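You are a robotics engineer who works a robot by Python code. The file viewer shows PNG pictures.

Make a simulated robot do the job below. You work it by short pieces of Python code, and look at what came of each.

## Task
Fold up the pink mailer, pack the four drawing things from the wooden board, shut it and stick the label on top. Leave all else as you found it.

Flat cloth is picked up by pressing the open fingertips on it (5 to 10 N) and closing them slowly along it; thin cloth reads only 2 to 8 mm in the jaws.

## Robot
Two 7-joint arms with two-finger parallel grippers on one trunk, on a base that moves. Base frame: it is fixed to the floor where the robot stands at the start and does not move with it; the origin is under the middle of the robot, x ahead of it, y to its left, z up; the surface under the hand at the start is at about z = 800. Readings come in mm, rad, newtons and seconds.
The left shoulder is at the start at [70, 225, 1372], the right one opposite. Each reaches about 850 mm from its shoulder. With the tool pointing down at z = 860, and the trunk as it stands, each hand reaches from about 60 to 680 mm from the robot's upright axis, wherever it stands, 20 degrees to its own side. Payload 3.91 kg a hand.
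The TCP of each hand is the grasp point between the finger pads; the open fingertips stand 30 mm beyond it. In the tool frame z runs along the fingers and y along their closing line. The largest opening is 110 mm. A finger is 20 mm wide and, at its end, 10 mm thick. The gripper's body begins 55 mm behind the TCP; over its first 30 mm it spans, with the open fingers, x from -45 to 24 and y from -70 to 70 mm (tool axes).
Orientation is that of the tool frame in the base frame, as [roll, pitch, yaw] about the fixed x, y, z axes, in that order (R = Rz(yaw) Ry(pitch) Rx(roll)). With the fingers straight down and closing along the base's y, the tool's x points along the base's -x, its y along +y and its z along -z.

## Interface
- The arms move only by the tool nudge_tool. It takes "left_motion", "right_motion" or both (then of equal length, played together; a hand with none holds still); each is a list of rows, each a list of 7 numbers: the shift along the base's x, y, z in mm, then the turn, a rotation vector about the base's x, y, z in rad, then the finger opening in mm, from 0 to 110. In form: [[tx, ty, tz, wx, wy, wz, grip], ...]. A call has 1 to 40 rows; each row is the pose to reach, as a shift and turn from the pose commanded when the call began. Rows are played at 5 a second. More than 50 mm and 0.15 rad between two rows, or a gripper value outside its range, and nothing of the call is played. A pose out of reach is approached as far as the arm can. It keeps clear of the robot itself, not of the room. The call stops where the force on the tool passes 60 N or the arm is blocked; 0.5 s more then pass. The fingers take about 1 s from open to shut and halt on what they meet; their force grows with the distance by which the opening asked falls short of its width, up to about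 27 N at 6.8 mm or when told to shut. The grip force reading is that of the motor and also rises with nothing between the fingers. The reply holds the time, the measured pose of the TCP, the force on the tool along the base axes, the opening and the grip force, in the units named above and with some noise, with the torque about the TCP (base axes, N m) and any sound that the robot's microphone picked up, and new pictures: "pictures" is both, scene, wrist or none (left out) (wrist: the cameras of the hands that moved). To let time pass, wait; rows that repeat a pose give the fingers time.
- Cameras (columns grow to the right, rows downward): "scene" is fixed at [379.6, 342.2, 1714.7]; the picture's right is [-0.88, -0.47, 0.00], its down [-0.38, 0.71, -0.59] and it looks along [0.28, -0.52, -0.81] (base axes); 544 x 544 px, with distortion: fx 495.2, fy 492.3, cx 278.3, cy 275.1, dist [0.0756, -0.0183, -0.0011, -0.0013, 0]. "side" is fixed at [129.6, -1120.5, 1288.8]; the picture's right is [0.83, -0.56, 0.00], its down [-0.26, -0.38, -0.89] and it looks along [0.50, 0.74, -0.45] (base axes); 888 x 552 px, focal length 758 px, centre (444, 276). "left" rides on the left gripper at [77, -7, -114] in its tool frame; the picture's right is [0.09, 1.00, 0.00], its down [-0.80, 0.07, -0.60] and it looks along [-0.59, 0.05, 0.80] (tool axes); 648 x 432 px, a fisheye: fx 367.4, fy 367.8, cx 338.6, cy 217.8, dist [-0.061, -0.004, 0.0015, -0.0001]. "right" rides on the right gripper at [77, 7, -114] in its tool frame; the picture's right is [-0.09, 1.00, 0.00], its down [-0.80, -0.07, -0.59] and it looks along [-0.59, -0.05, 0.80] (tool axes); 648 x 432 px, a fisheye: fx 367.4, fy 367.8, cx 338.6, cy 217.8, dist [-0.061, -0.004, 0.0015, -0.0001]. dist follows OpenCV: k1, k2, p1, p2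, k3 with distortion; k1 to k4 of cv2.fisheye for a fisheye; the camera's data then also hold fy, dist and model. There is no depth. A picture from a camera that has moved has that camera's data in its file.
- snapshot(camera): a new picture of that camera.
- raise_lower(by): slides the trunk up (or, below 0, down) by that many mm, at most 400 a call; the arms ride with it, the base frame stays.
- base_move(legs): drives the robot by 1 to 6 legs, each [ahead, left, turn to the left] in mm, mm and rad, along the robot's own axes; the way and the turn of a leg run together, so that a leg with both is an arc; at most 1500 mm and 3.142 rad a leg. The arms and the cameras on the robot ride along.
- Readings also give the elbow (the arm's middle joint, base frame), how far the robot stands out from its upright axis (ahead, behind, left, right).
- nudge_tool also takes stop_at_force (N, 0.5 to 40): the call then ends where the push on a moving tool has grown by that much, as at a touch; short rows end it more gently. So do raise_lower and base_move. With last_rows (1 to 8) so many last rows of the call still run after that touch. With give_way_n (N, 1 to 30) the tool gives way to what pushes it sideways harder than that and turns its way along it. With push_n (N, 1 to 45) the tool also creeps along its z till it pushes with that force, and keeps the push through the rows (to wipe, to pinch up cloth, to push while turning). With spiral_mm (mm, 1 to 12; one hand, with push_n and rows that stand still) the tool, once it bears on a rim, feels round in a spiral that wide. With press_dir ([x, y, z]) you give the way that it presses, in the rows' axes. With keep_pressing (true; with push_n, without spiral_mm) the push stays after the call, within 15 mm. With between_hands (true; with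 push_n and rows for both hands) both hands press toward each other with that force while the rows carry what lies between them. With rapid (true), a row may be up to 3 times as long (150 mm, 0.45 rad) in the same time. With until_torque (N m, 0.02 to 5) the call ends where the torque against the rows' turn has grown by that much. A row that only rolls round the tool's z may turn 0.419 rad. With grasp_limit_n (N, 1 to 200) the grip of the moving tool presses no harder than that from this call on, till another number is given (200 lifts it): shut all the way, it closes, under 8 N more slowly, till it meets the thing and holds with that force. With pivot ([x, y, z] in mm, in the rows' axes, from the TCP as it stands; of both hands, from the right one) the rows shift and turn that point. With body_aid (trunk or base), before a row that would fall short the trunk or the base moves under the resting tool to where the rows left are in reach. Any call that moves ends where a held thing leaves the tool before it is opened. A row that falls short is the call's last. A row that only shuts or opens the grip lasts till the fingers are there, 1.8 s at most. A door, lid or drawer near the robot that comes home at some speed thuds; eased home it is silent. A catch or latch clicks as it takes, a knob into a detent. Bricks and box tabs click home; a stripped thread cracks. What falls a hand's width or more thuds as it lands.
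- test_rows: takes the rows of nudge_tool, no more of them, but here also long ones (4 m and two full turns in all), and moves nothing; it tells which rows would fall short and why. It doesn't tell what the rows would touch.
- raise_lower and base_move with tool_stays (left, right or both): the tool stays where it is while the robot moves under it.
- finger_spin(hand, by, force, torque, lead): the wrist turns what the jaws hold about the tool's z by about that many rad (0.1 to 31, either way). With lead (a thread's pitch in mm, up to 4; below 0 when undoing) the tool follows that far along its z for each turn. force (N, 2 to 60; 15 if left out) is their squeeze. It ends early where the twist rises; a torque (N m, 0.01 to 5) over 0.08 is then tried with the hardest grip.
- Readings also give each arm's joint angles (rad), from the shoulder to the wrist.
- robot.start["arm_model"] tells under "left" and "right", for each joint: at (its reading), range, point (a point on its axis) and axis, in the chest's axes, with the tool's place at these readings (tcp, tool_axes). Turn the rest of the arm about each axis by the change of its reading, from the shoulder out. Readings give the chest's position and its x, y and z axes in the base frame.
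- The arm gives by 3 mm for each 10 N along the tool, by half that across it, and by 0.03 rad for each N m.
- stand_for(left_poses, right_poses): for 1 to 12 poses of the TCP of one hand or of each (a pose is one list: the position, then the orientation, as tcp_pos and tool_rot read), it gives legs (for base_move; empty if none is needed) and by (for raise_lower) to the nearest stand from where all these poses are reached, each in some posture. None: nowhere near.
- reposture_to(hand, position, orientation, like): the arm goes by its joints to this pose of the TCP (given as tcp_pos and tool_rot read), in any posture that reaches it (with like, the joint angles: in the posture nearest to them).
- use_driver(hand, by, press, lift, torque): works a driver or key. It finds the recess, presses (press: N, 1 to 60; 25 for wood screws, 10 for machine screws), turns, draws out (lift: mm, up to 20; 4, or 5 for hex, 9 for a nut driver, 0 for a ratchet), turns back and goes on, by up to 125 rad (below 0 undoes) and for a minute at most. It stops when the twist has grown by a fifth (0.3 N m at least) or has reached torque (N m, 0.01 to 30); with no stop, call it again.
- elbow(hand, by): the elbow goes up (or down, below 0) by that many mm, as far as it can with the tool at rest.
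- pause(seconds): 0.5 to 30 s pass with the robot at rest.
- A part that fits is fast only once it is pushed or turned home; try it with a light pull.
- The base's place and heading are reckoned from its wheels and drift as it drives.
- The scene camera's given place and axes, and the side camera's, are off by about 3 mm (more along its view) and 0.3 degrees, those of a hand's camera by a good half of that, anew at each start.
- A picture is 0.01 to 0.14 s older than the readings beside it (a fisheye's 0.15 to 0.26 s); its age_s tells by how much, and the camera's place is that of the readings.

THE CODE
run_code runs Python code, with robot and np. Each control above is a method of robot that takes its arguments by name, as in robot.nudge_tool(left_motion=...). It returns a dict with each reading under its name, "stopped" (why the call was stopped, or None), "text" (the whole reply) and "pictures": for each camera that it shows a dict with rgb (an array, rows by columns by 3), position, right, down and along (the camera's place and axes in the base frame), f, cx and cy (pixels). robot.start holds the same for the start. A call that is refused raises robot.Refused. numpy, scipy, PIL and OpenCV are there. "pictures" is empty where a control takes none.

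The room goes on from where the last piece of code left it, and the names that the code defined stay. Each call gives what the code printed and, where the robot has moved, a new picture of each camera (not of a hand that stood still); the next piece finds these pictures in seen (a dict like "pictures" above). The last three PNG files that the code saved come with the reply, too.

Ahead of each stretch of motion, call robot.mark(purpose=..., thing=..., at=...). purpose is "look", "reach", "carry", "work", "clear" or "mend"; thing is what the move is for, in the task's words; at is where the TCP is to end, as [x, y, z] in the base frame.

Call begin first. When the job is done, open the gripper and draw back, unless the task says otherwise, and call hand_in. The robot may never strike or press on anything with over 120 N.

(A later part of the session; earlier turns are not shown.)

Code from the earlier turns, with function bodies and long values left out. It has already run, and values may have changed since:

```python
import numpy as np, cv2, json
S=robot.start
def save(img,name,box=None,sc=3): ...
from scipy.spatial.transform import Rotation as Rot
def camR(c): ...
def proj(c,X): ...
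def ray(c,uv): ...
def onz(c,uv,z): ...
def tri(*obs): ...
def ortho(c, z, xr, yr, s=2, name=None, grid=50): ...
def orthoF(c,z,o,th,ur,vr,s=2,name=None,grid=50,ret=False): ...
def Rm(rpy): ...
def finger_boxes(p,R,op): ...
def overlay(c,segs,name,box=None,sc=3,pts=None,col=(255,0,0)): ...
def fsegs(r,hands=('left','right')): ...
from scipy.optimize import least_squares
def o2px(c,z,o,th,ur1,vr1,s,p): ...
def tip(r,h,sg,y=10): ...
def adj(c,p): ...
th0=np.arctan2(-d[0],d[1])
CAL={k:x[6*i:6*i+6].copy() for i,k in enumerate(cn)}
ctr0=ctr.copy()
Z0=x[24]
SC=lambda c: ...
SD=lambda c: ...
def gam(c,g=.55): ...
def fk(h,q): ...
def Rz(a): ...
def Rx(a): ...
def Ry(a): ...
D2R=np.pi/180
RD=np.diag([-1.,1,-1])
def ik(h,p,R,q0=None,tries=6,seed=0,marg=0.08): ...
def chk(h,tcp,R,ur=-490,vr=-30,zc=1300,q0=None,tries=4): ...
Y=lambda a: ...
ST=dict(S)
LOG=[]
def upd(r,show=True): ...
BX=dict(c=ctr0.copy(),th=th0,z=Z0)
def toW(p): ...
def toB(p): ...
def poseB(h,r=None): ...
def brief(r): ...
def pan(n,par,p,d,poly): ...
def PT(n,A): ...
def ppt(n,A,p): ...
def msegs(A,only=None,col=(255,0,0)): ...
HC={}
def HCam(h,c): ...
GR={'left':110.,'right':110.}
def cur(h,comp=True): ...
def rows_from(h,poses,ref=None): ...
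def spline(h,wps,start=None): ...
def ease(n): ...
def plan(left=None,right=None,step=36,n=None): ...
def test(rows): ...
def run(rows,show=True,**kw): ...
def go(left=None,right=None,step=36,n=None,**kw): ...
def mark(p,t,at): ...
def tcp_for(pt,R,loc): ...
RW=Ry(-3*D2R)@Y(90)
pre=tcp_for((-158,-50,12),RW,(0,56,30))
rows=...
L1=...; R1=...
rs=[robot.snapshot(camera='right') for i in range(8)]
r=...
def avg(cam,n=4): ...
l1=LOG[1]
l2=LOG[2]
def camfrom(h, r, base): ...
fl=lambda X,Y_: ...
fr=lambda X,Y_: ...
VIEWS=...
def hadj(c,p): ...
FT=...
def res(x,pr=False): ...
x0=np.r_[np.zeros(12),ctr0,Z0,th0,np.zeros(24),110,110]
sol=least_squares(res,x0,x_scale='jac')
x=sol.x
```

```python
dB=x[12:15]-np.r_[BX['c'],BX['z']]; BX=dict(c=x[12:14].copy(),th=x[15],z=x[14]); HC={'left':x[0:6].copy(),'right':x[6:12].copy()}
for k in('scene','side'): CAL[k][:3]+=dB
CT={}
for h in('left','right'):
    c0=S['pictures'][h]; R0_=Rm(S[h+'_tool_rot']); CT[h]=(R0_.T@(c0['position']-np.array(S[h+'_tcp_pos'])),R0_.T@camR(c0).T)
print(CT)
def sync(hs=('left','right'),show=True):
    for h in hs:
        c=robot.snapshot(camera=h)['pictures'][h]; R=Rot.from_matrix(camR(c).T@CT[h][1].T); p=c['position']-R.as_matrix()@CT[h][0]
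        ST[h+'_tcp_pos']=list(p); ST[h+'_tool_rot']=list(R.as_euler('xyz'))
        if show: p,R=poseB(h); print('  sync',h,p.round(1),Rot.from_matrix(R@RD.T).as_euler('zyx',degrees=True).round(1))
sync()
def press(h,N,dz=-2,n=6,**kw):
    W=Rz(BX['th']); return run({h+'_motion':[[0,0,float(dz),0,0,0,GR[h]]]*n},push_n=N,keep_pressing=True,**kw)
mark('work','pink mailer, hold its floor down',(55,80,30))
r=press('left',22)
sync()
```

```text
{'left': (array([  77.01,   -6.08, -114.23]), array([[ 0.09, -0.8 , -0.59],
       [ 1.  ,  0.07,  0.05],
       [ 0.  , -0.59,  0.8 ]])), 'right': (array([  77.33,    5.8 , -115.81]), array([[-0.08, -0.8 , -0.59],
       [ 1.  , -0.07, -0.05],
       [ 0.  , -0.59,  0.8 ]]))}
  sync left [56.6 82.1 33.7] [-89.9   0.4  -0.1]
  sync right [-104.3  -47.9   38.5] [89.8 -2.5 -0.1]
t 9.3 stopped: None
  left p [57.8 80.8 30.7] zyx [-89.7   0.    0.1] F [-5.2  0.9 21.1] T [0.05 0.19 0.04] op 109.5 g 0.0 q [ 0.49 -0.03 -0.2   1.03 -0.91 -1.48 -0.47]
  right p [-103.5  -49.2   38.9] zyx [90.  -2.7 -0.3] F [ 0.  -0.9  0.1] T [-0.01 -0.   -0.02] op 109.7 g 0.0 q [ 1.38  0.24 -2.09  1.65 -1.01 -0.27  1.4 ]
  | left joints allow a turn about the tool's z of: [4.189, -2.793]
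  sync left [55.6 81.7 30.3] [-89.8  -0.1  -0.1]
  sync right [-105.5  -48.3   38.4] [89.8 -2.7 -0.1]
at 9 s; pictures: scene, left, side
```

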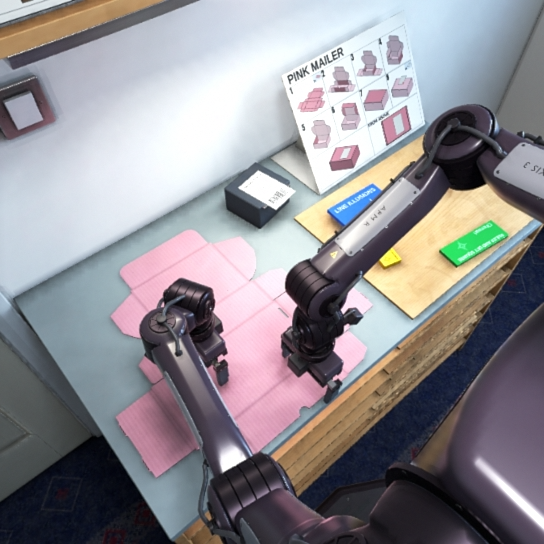

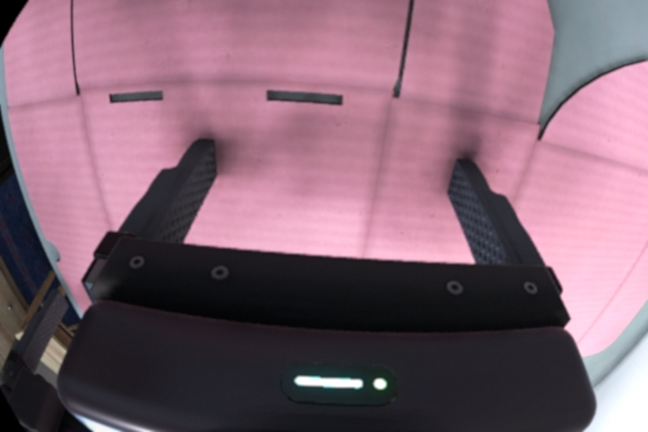

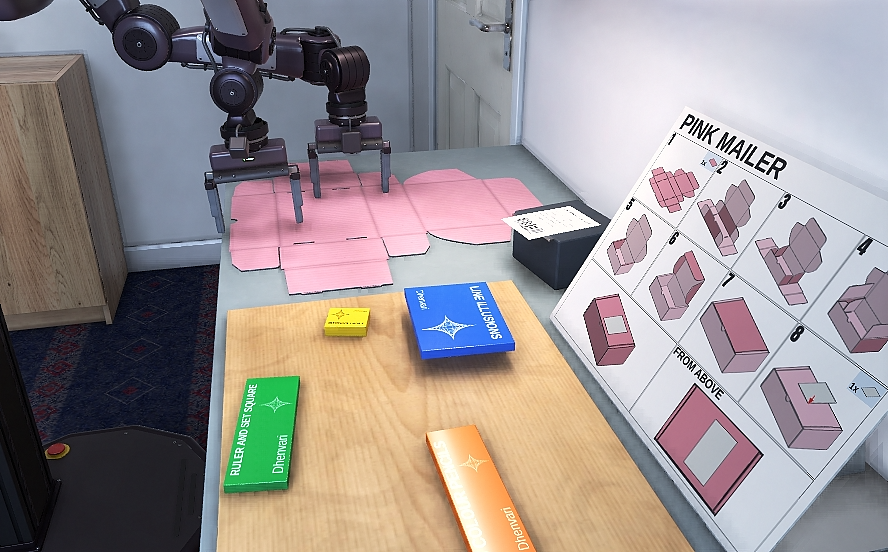

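```python
for h,sg in(('left',-1),('right',1)): CT[h]=(np.array([77.,sg*6.74,-114]),CT[h][1])
def rel(h,ds,grip=None):
    W=Rz(BX['th']); return {h+'_motion':[[float(v) for v in np.r_[W@np.array(d[:3],float),0,0,0,GR[h] if grip is None else grip]] for d in ds]}
def camchk(r):
    for h in('left','right'):
        if h in r['pictures']:
            c=r['pictures'][h]; R=Rm(r[h+'_tool_rot']); print('  cam in tool',h,(R.T@(c['position']-np.array(r[h+'_tcp_pos']))).round(1))
mark('reach','pink mailer, front wall',(-102,-49,30))
r=run(rel('right',[(1,0,-4),(1.5,0,-6),(1.5,0,-7.5),(1.5,0,-9),(1.5,0,-10.5),(1.5,0,-12)]),stop_at_force=2,pictures='wrist'); camchk(r)
R1=avg('right',3); sync()
overlay(HCam('right',R1),msegs({})+fsegs(ST,['right']),'b.png',(360,90,560,270),6,col=(0,255,0))
```

```text
t 10.9 stopped: stopped in row 5 (right hand): the force on the tool changed by as much as was asked; the commanded pose now lies on the row's line, as far along as the tool got
  left p [57.8 80.8 30.7] zyx [-89.7   0.    0.1] F [-8.2  1.2 22.9] T [0.03 0.13 0.07] op 109.5 g 0.1 q [ 0.49 -0.03 -0.21  1.02 -0.9  -1.48 -0.48]
  right p [-102.2  -49.5   32.3] zyx [89.9 -2.7 -0.2] F [ 0.9 -0.5  0. ] T [ 0.02  0.01 -0.04] op 109.7 g 0.1 q [ 1.37  0.22 -2.11  1.62 -0.99 -0.27  1.38]
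  | right joints allow a turn about the tool's z of: [1.92, -4.712]
  | stopped in row 5 (right hand): the force on the tool changed by as much as was asked; the commanded pose now lies on the row's line, as far along as the tool got
  cam in tool right [  75.9    7.6 -114.4]
  sync left [56.3 81.6 30.4] [-89.8  -0.1  -0. ]
  sync right [-102.9  -48.2   32.9] [89.8 -2.6 -0. ]
at 11 s; pictures: scene, right, side, b.png
```

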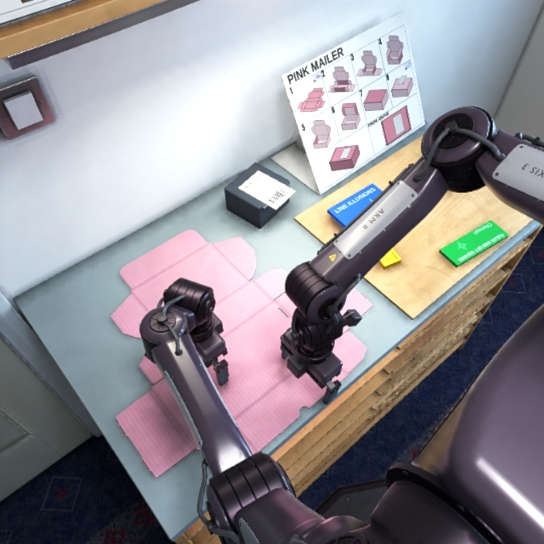

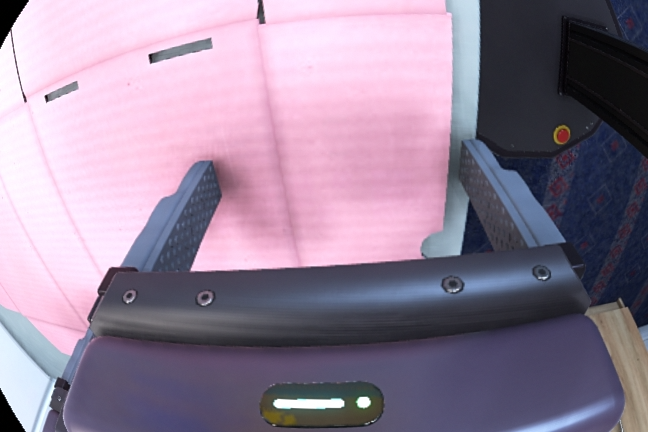

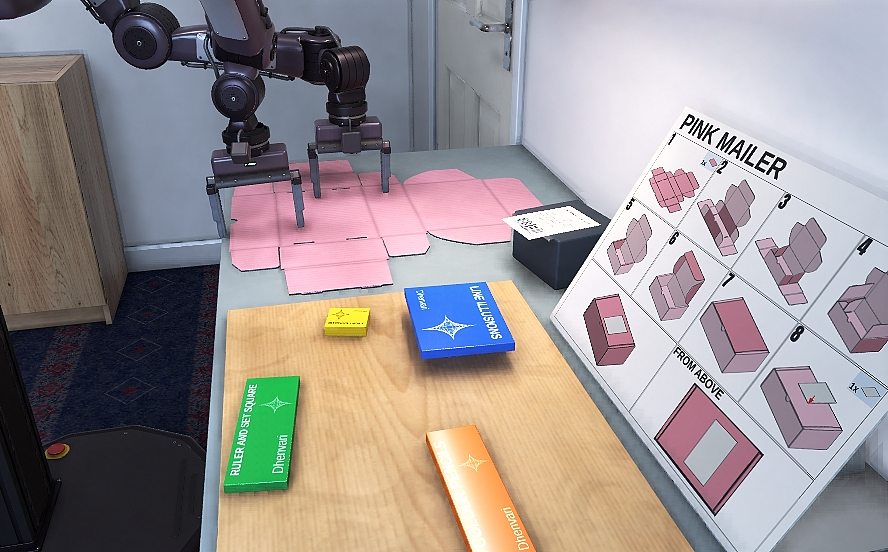

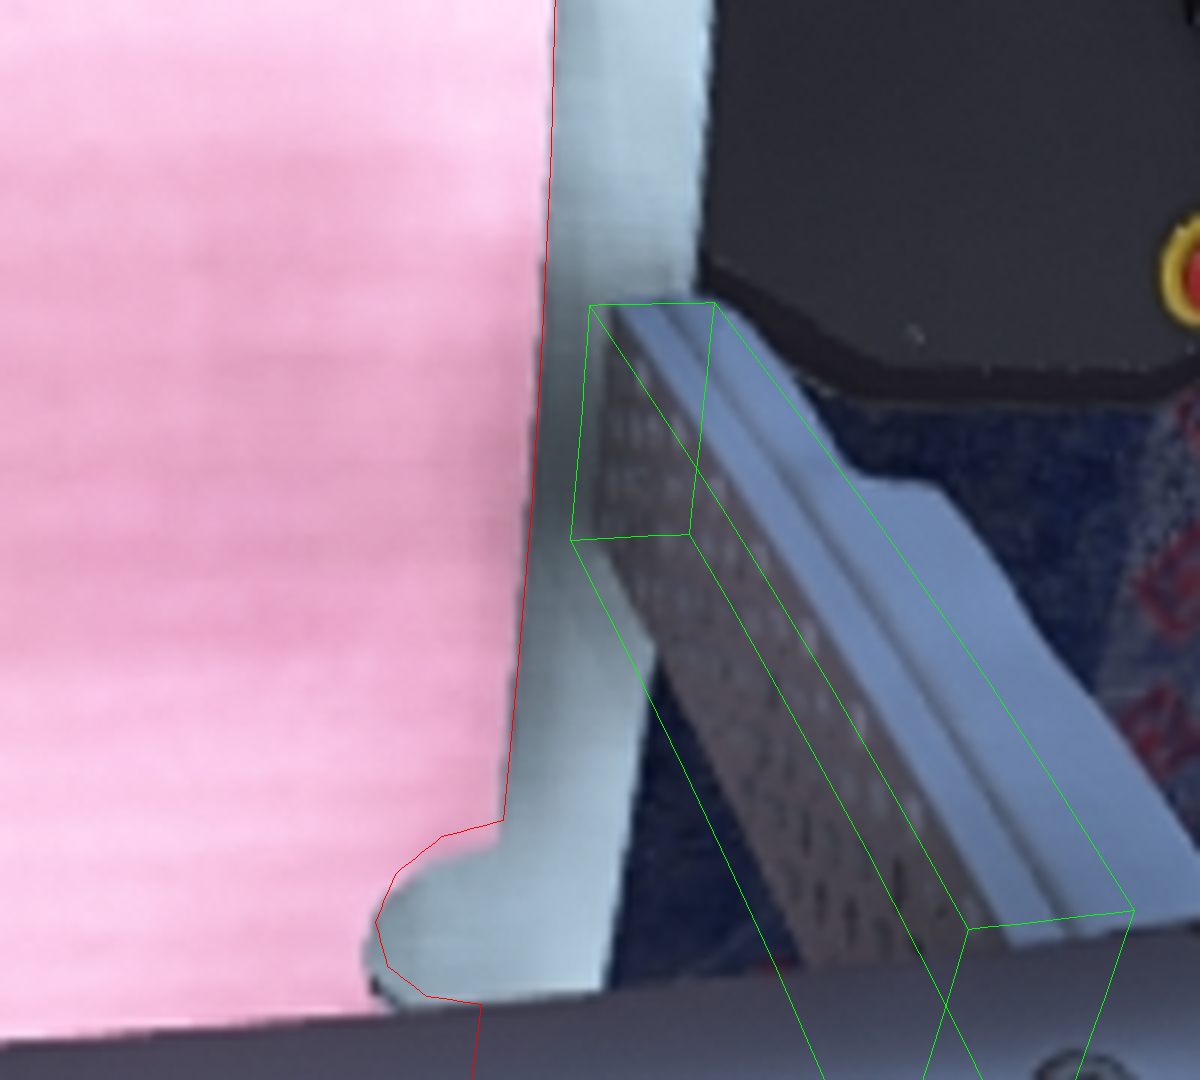

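```python
r=run(rel('right',[(1,0,0),(2,0,0),(2.5,0,0),(2.5,0,0)]),push_n=2.5,press_dir=[0,0,-1])
```

```text
t 12.0 stopped: None
  left p [57.8 80.8 30.7] zyx [-89.7   0.    0.2] F [-8.1  0.8 22.2] T [0.03 0.13 0.06] op 109.5 g 0.1 q [ 0.5  -0.03 -0.21  1.02 -0.9  -1.48 -0.48]
  right p [-100.1  -48.6   30. ] zyx [90.2 -2.3 -0.2] F [-2.2 -0.7  3. ] T [0.02 0.24 0.05] op 109.7 g 0.1 q [ 1.37  0.22 -2.11  1.6  -0.99 -0.26  1.37]
  | right joints allow a turn about the tool's z of: [1.92, -4.712]
at 12 s; pictures: scene, side
```

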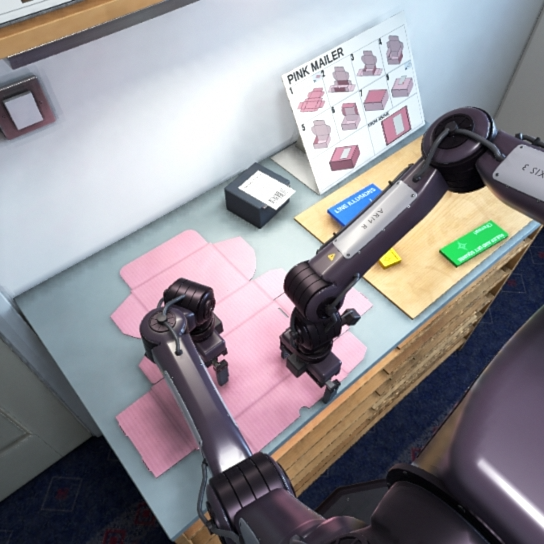

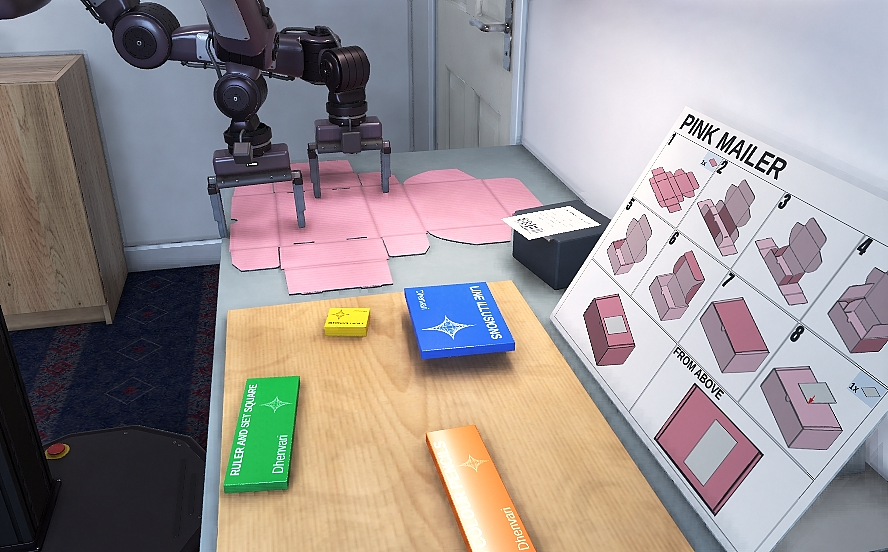

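```python
def wdir(d): d=np.array(d,float); return [float(v) for v in Rz(BX['th'])@d/np.linalg.norm(d)]
Lw=76.3
ds=[(1.5,0,.7),(2.2,0,.7),(2.5,0,.7),(2.5,0,.7),(2.5,0,.7)]+[(2.5+Lw*(1-np.cos(a*D2R)),0,.7+Lw*np.sin(a*D2R)) for a in (1.5,4,8,13,18,23,28,32,35,35,35)]
mark('work','pink mailer, fold up the front wall',(-84,-49,75))
r=run(rel('right',ds),push_n=5.5,press_dir=wdir((1,0,-.1)),pictures='none')
def look(A,cams=('side','right'),boxes=None,only=None,n=2):
    out={}
    for i,cn_ in enumerate(cams):
        c=avg(cn_,n); c={'side':SD,'scene':SC}.get(cn_,lambda c:HCam(cn_,c))(c); out[cn_]=c
        bx={'side':(200,60,520,310),'scene':(80,190,400,490)}.get(cn_,(0,0,648,330)); 
        if boxes and boxes[i]: bx=boxes[i]
        overlay(c,(msegs(A,only) if A is not None else [])+fsegs(ST),'abc'[i]+'.png',bx,min(1400/(bx[2]-bx[0]),1100/(bx[3]-bx[1])),col=(0,255,0))
    return out
CV=look({'F':35})
```

```text
t 15.6 stopped: None
  left p [59.5 80.9 30.9] zyx [-89.4   0.   -0.1] F [-4.3  0.8 21.3] T [0.06 0.26 0.28] op 109.5 g 0.1 q [ 0.5  -0.03 -0.21  1.02 -0.9  -1.48 -0.47]
  right p [-64.1 -49.7  72.4] zyx [89.9 -3.  -0.2] F [-1.1 -0.7 -0.1] T [-0.   -0.02  0.01] op 109.7 g 0.1 q [ 1.45  0.25 -2.04  1.6  -1.06 -0.18  1.36]
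  | right joints allow a turn about the tool's z of: [1.92, -4.712]
at 16 s; pictures: scene, right, side, a.png, b.png
```

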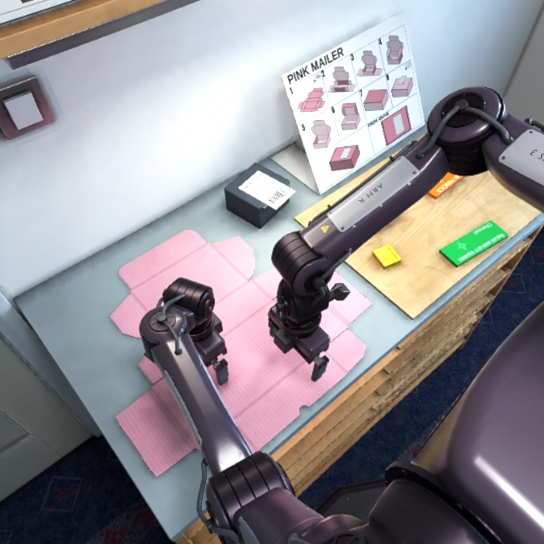

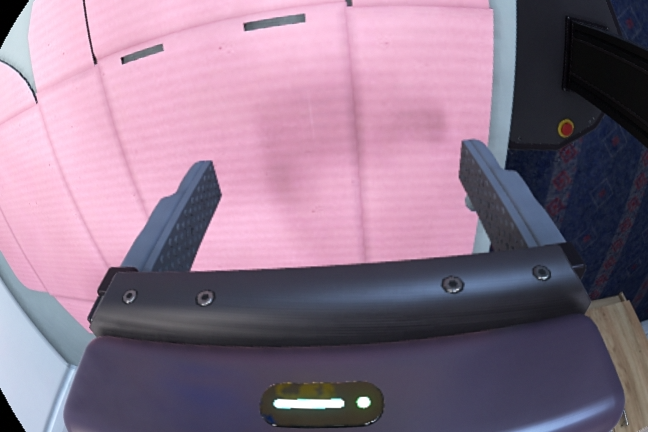

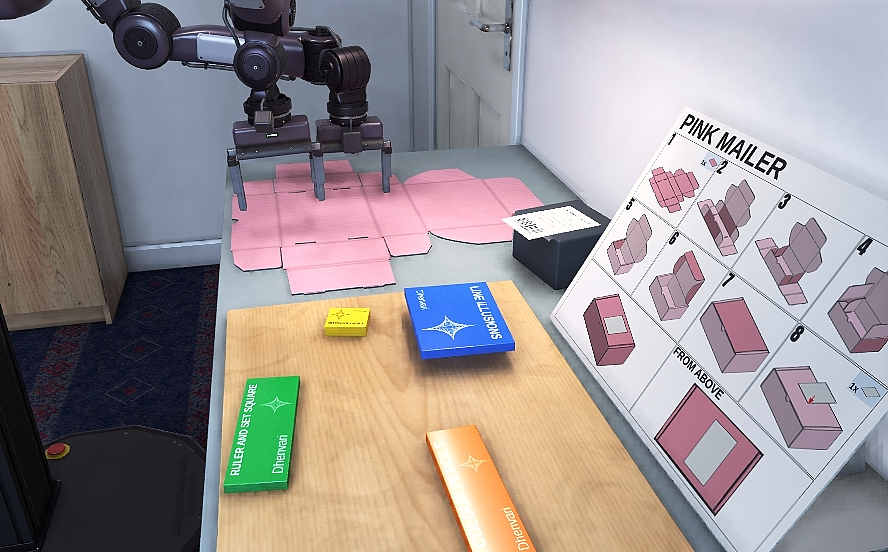

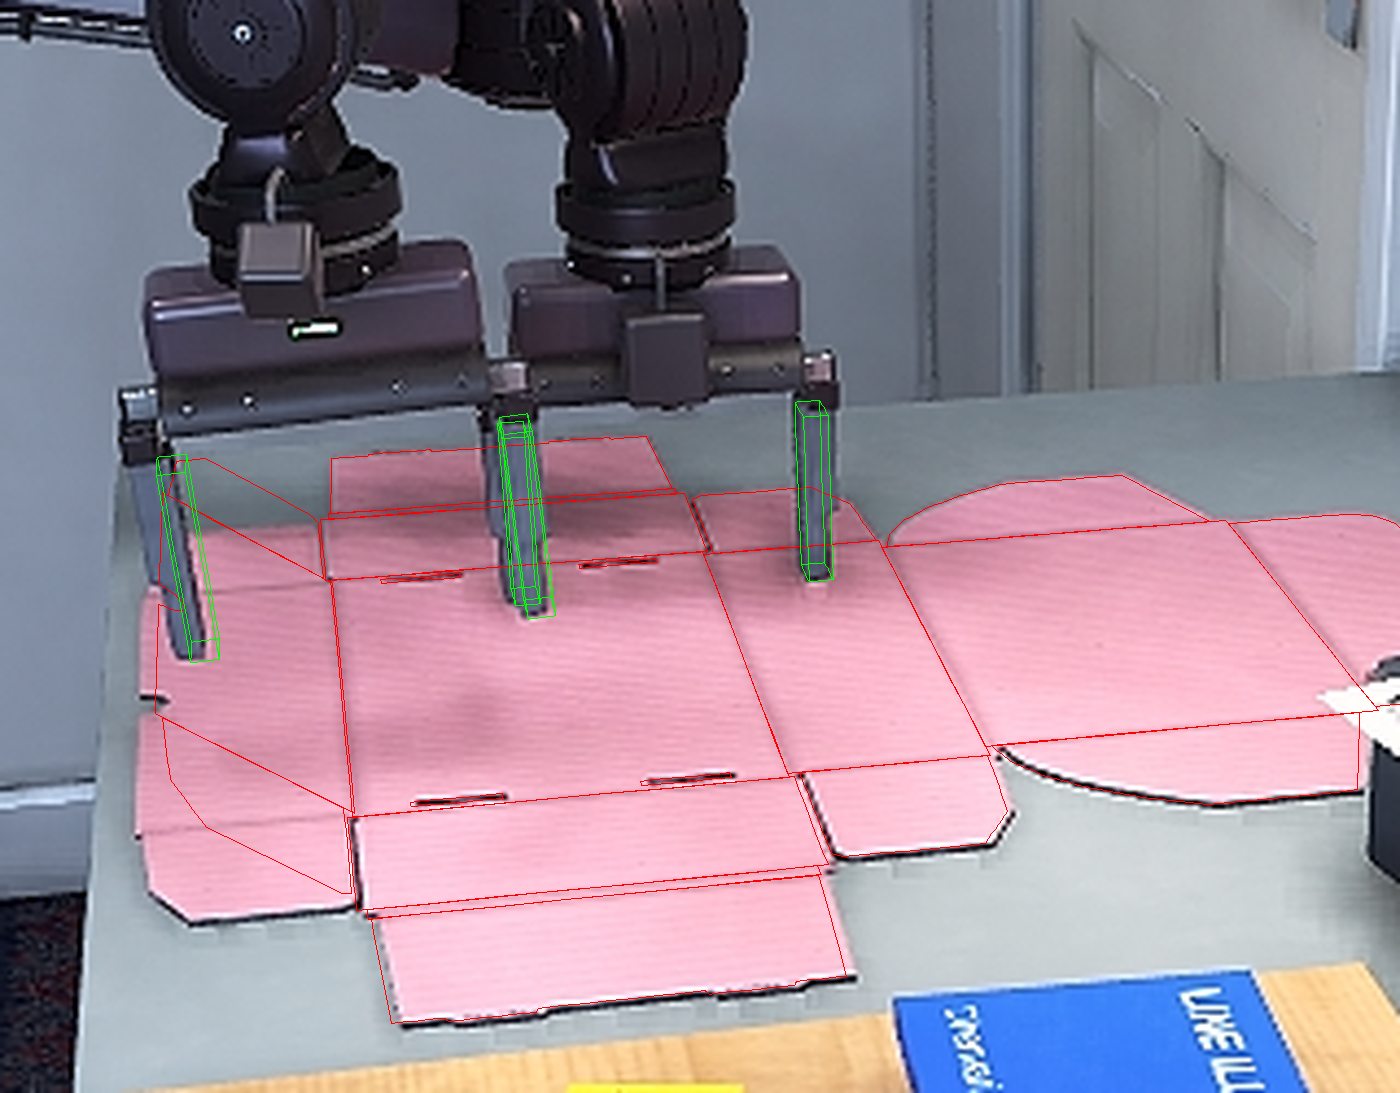

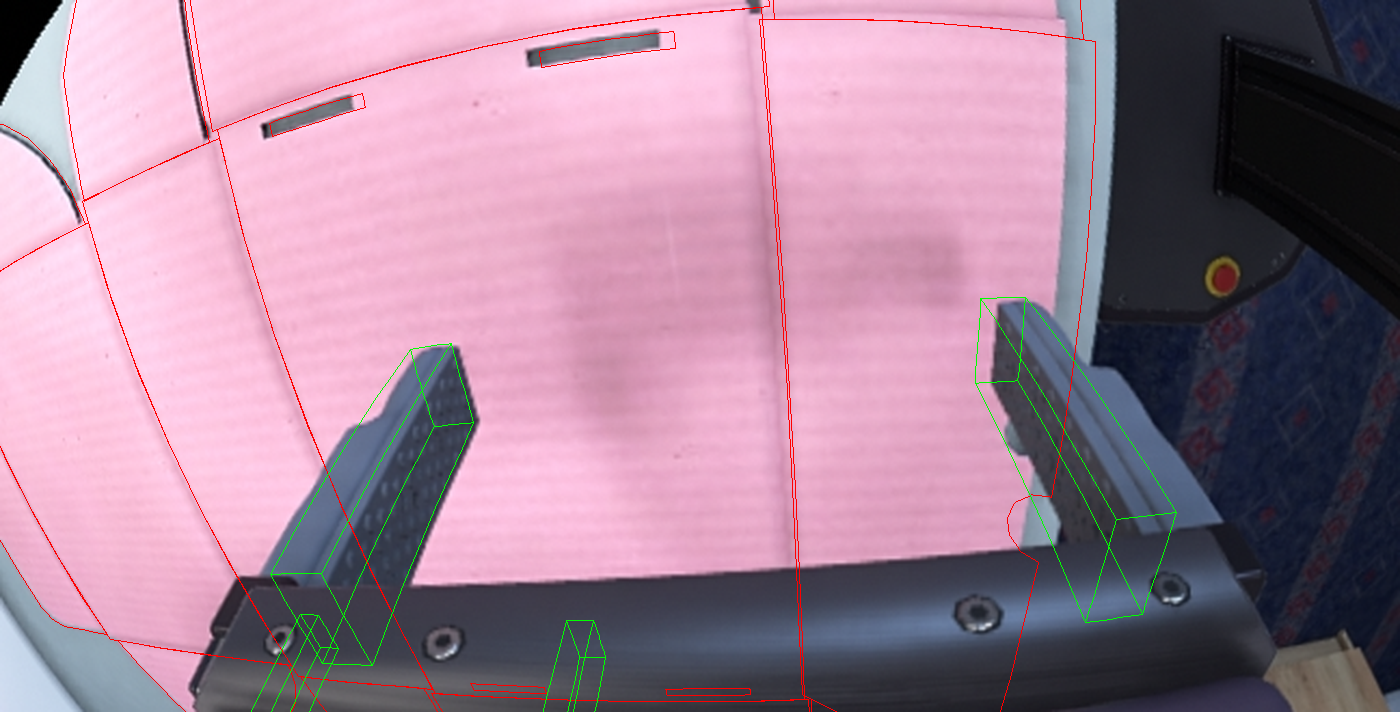

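```python
mark('mend','pink mailer, front wall',(-100,-42,30))
r=press('left',32,dz=0,n=3,show=False)
p,R=poseB('right')
r=go(right=[((-98,-43,52),RW),((-101,-42,30.6),RW)],step=22,pictures='none')
CV=look({},boxes=[None,(360,60,560,270)])
```

```text
t 17.4 stopped: None
  left p [59.5 80.9 30.8] zyx [-89.4   0.   -0.1] F [-5.6  2.8 31.2] T [0.06 0.38 0.28] op 109.5 g 0.1 q [ 0.5  -0.02 -0.21  1.01 -0.9  -1.47 -0.48]
  right p [-99.9 -44.6  31.8] zyx [90.  -3.1  0.1] F [ 0.5 -0.9  1.8] T [-0.03  0.1   0.06] op 109.6 g 0.0 q [ 1.35  0.22 -2.08  1.6  -1.   -0.28  1.37]
  | right joints allow a turn about the tool's z of: [1.92, -4.712]
at 17 s; pictures: scene, right, side, a.png, b.png
```

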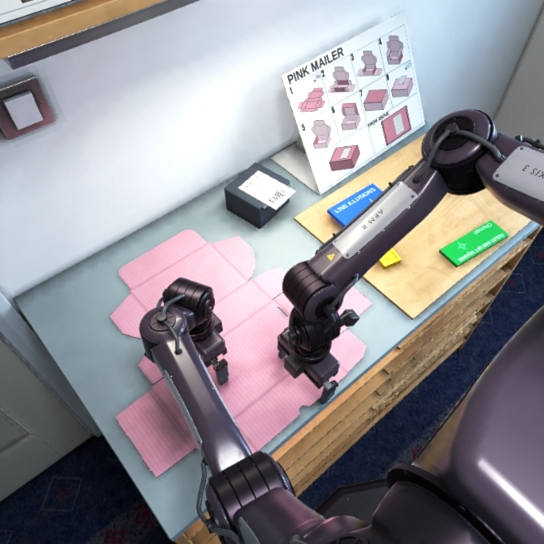

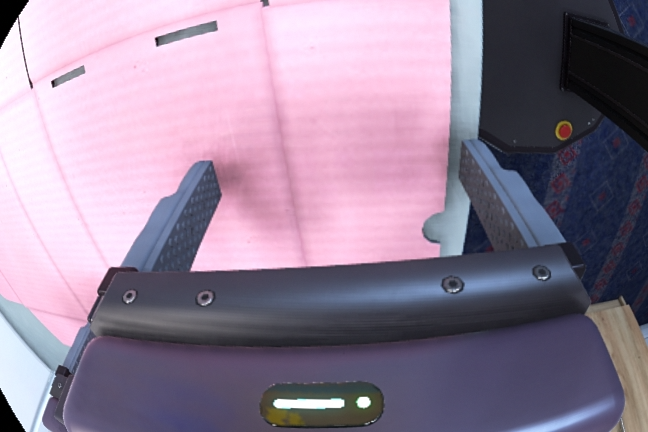

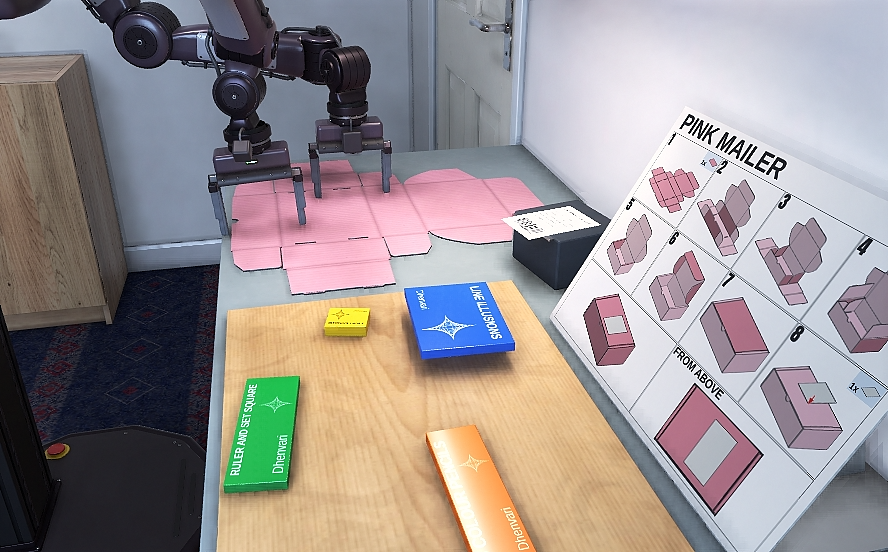

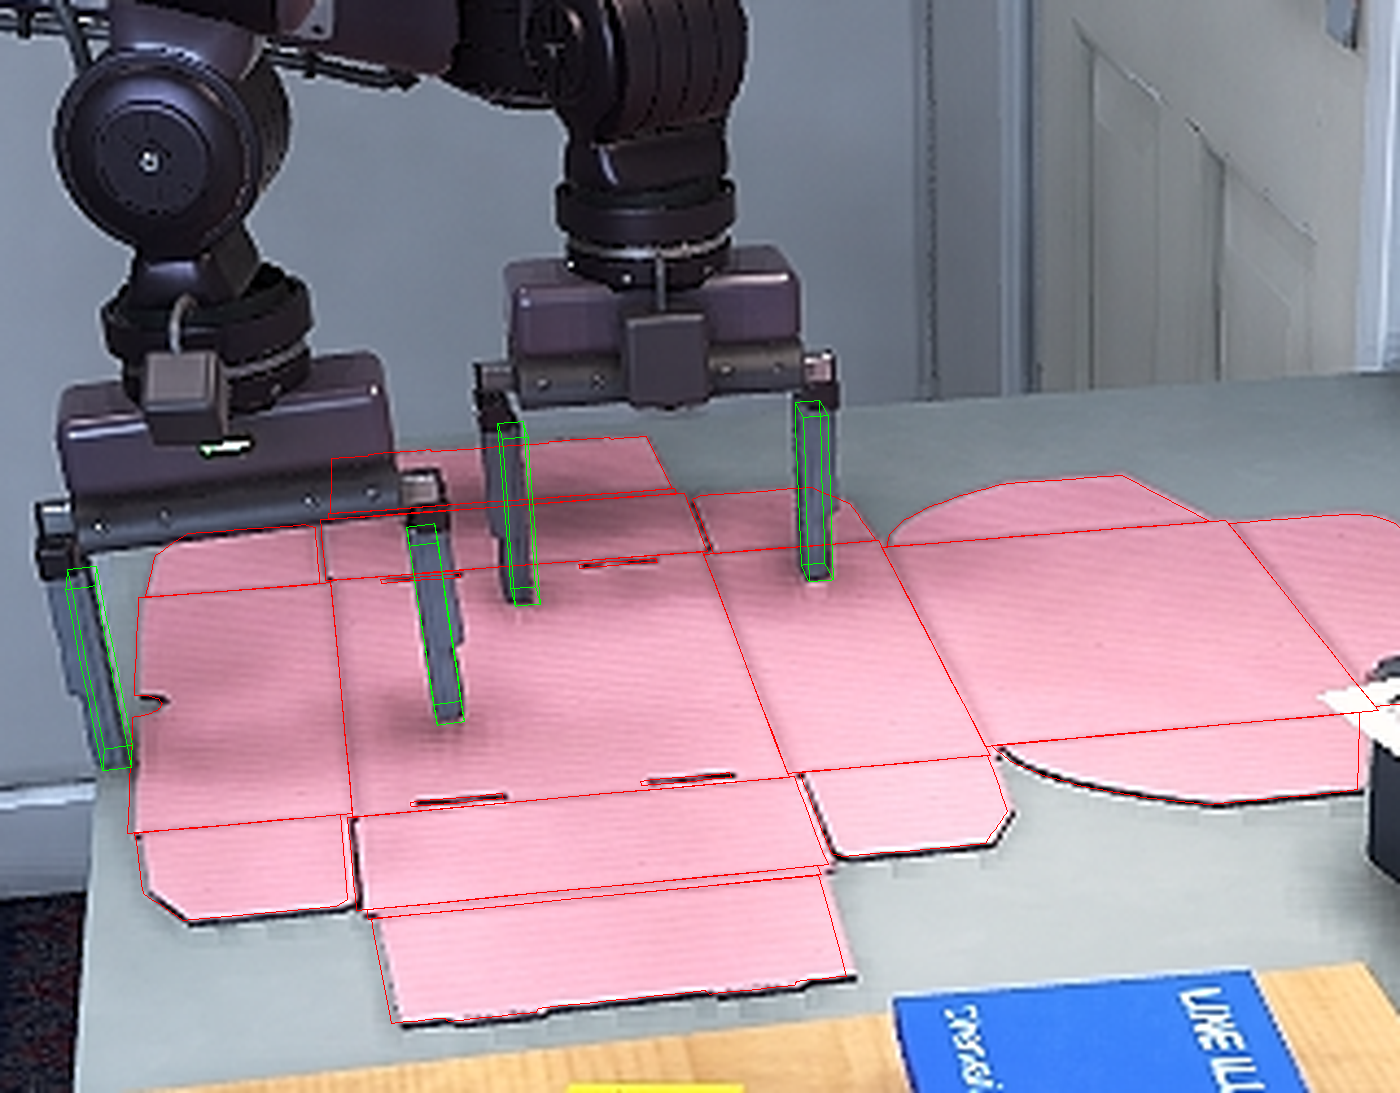

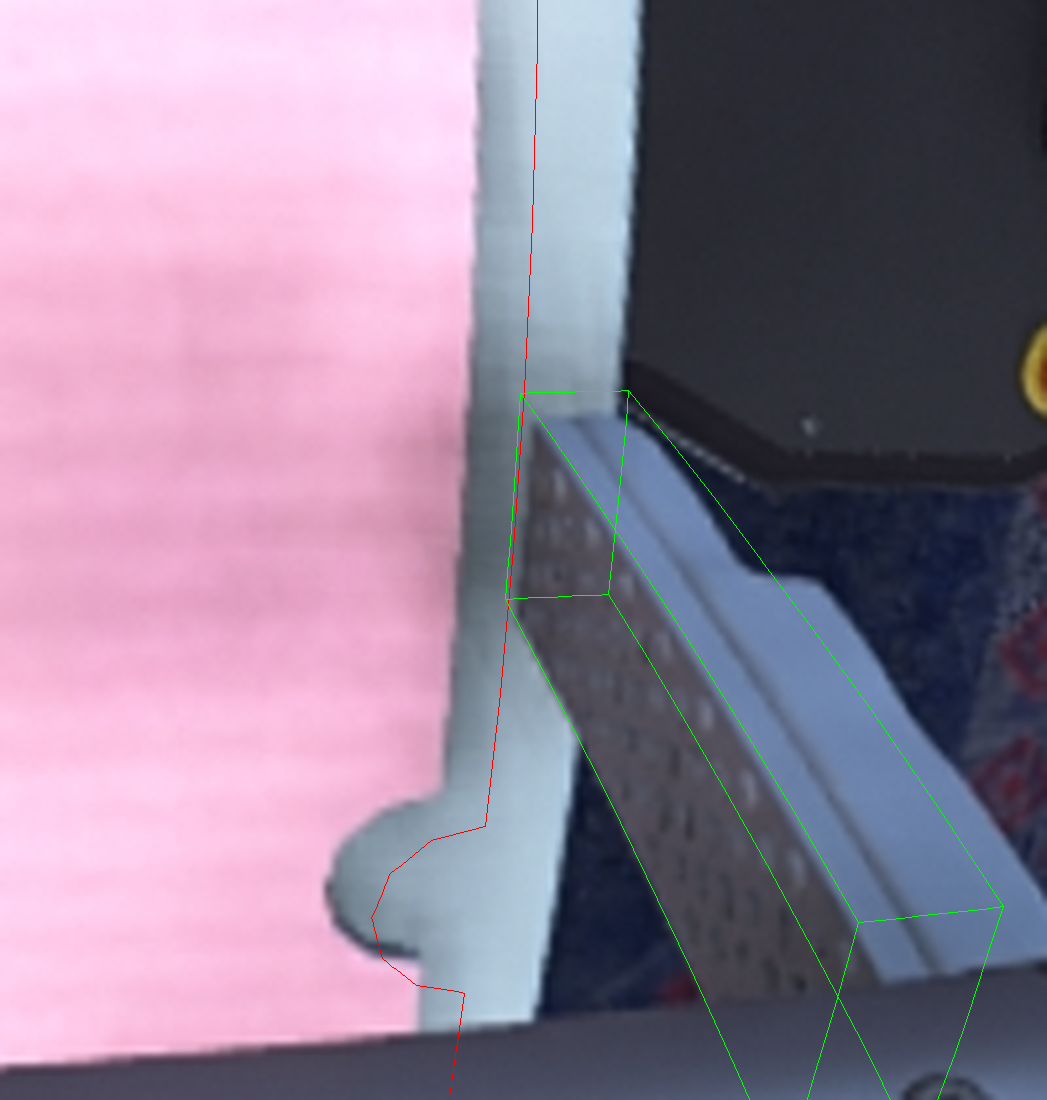

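```python
mark('work','pink mailer, fold up the front wall',(-93,-44,31))
r=run(rel('right',[(u,0,0) for u in (2,4,5,6,7,8,9,10,11)]),stop_at_force=7)
CV=look({},cams=('right',),boxes=[(400,100,520,240)])
```

```text
t 19.4 stopped: stopped in row 7 (right hand): the force on the tool changed by as much as was asked; the commanded pose now lies on the row's line, as far along as the tool got
  left p [59.5 80.9 30.8] zyx [-89.4   0.   -0.1] F [-4.7  1.3 31.9] T [0.03 0.41 0.25] op 109.6 g 0.1 q [ 0.5  -0.02 -0.21  1.01 -0.9  -1.47 -0.48]
  right p [-95.4 -43.7  30.5] zyx [90.1 -2.3  0.1] F [-1.4 -1.   0.1] T [0.   0.04 0.06] op 109.7 g 0.0 q [ 1.35  0.22 -2.08  1.57 -1.   -0.26  1.35]
  | right joints allow a turn about the tool's z of: [1.92, -4.712]
  | stopped in row 7 (right hand): the force on the tool changed by as much as was asked; the commanded pose now lies on the row's line, as far along as the tool got
at 19 s; pictures: scene, right, side, a.png
```

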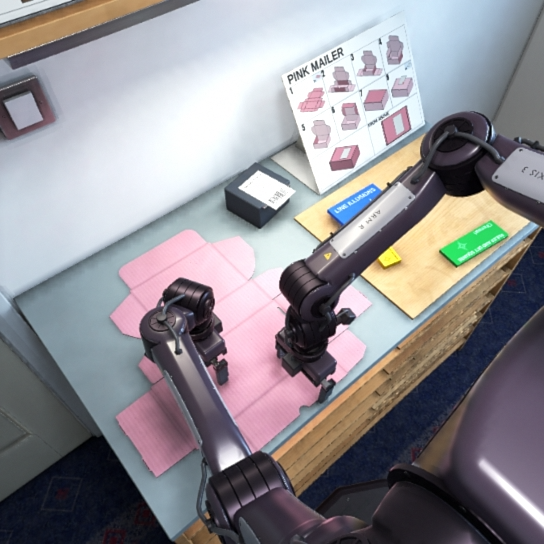

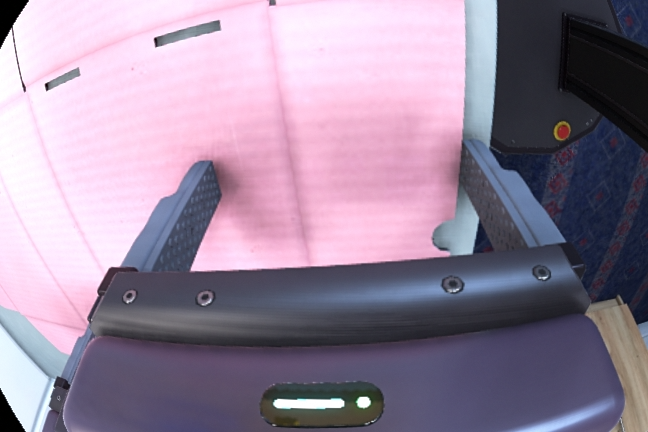

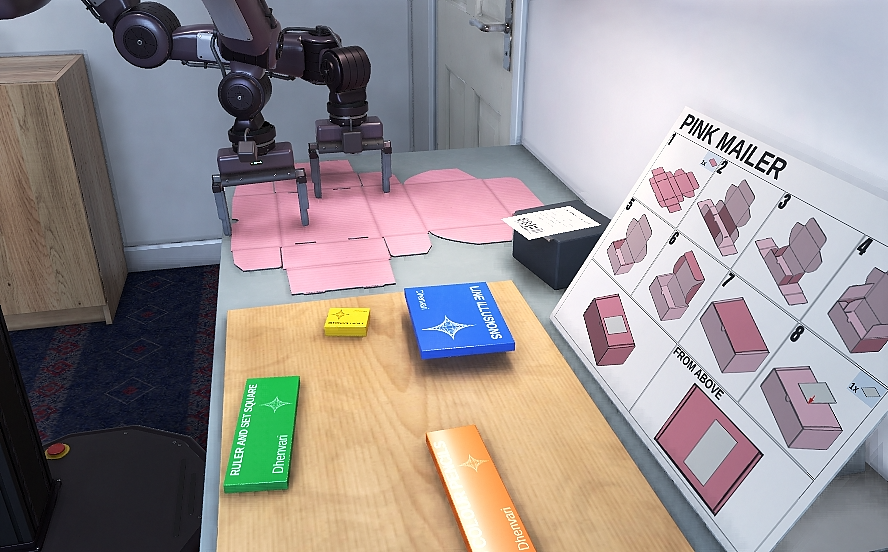

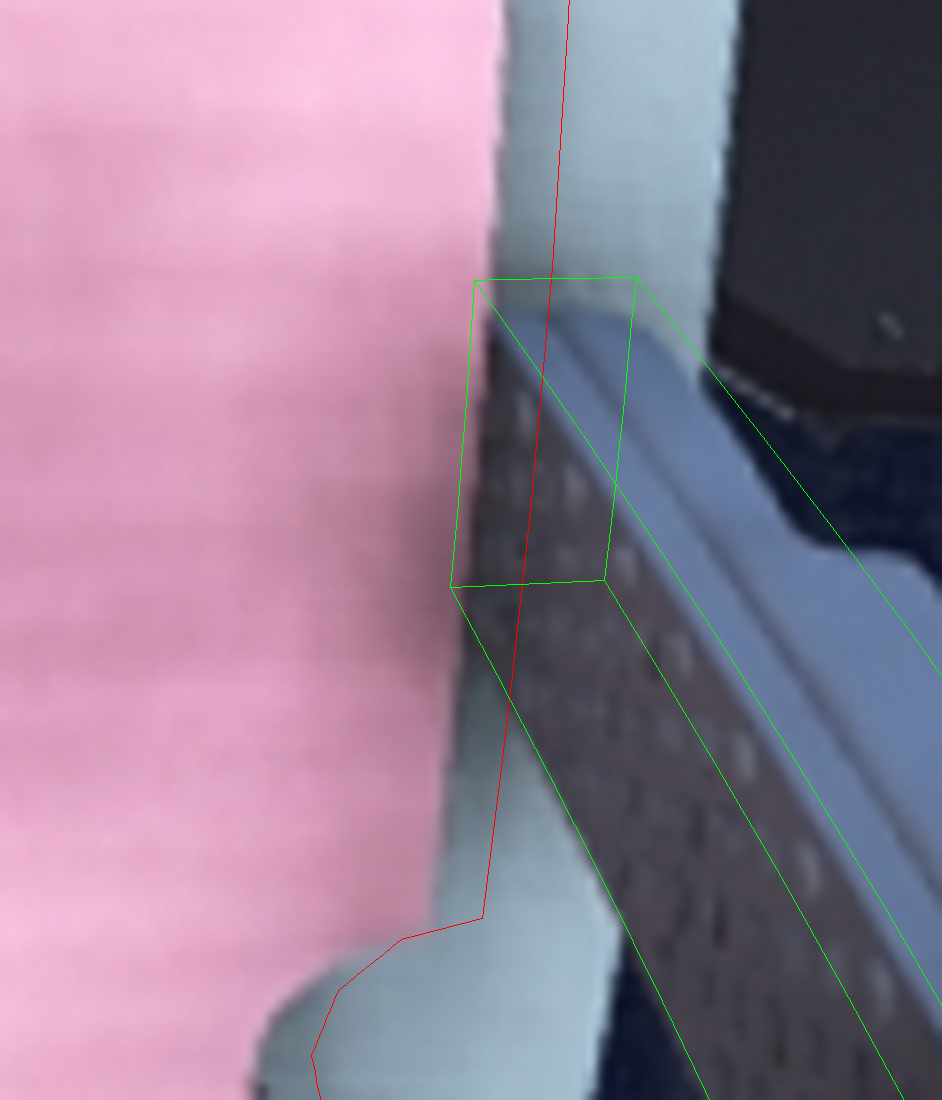

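```python
r=run(rel('right',[(1.5,0,-.7),(3,0,-.7),(3,0,-.7),(3,0,1),(3.1,0,3),(3.2,0,5.5),(3.5,0,8),(3.5,0,8),(3.5,0,8)]))
CV=look(None,cams=('side','right'),boxes=[(205,170,305,280),(400,100,520,240)])
```

```text
t 21.2 stopped: None
  left p [59.5 80.8 30.8] zyx [-89.4   0.   -0.1] F [-4.8  2.2 31. ] T [0.08 0.41 0.27] op 109.6 g 0.1 q [ 0.5  -0.02 -0.21  1.01 -0.9  -1.47 -0.48]
  right p [-94.2 -43.7  37.8] zyx [90.2 -2.7  0.1] F [-6.8 -0.3 -1.4] T [-0.03  0.14  0.07] op 109.7 g 0.3 q [ 1.36  0.22 -2.07  1.59 -1.02 -0.26  1.36]
  | right joints allow a turn about the tool's z of: [1.92, -4.712]
at 21 s; pictures: scene, right, side, a.png, b.png
```

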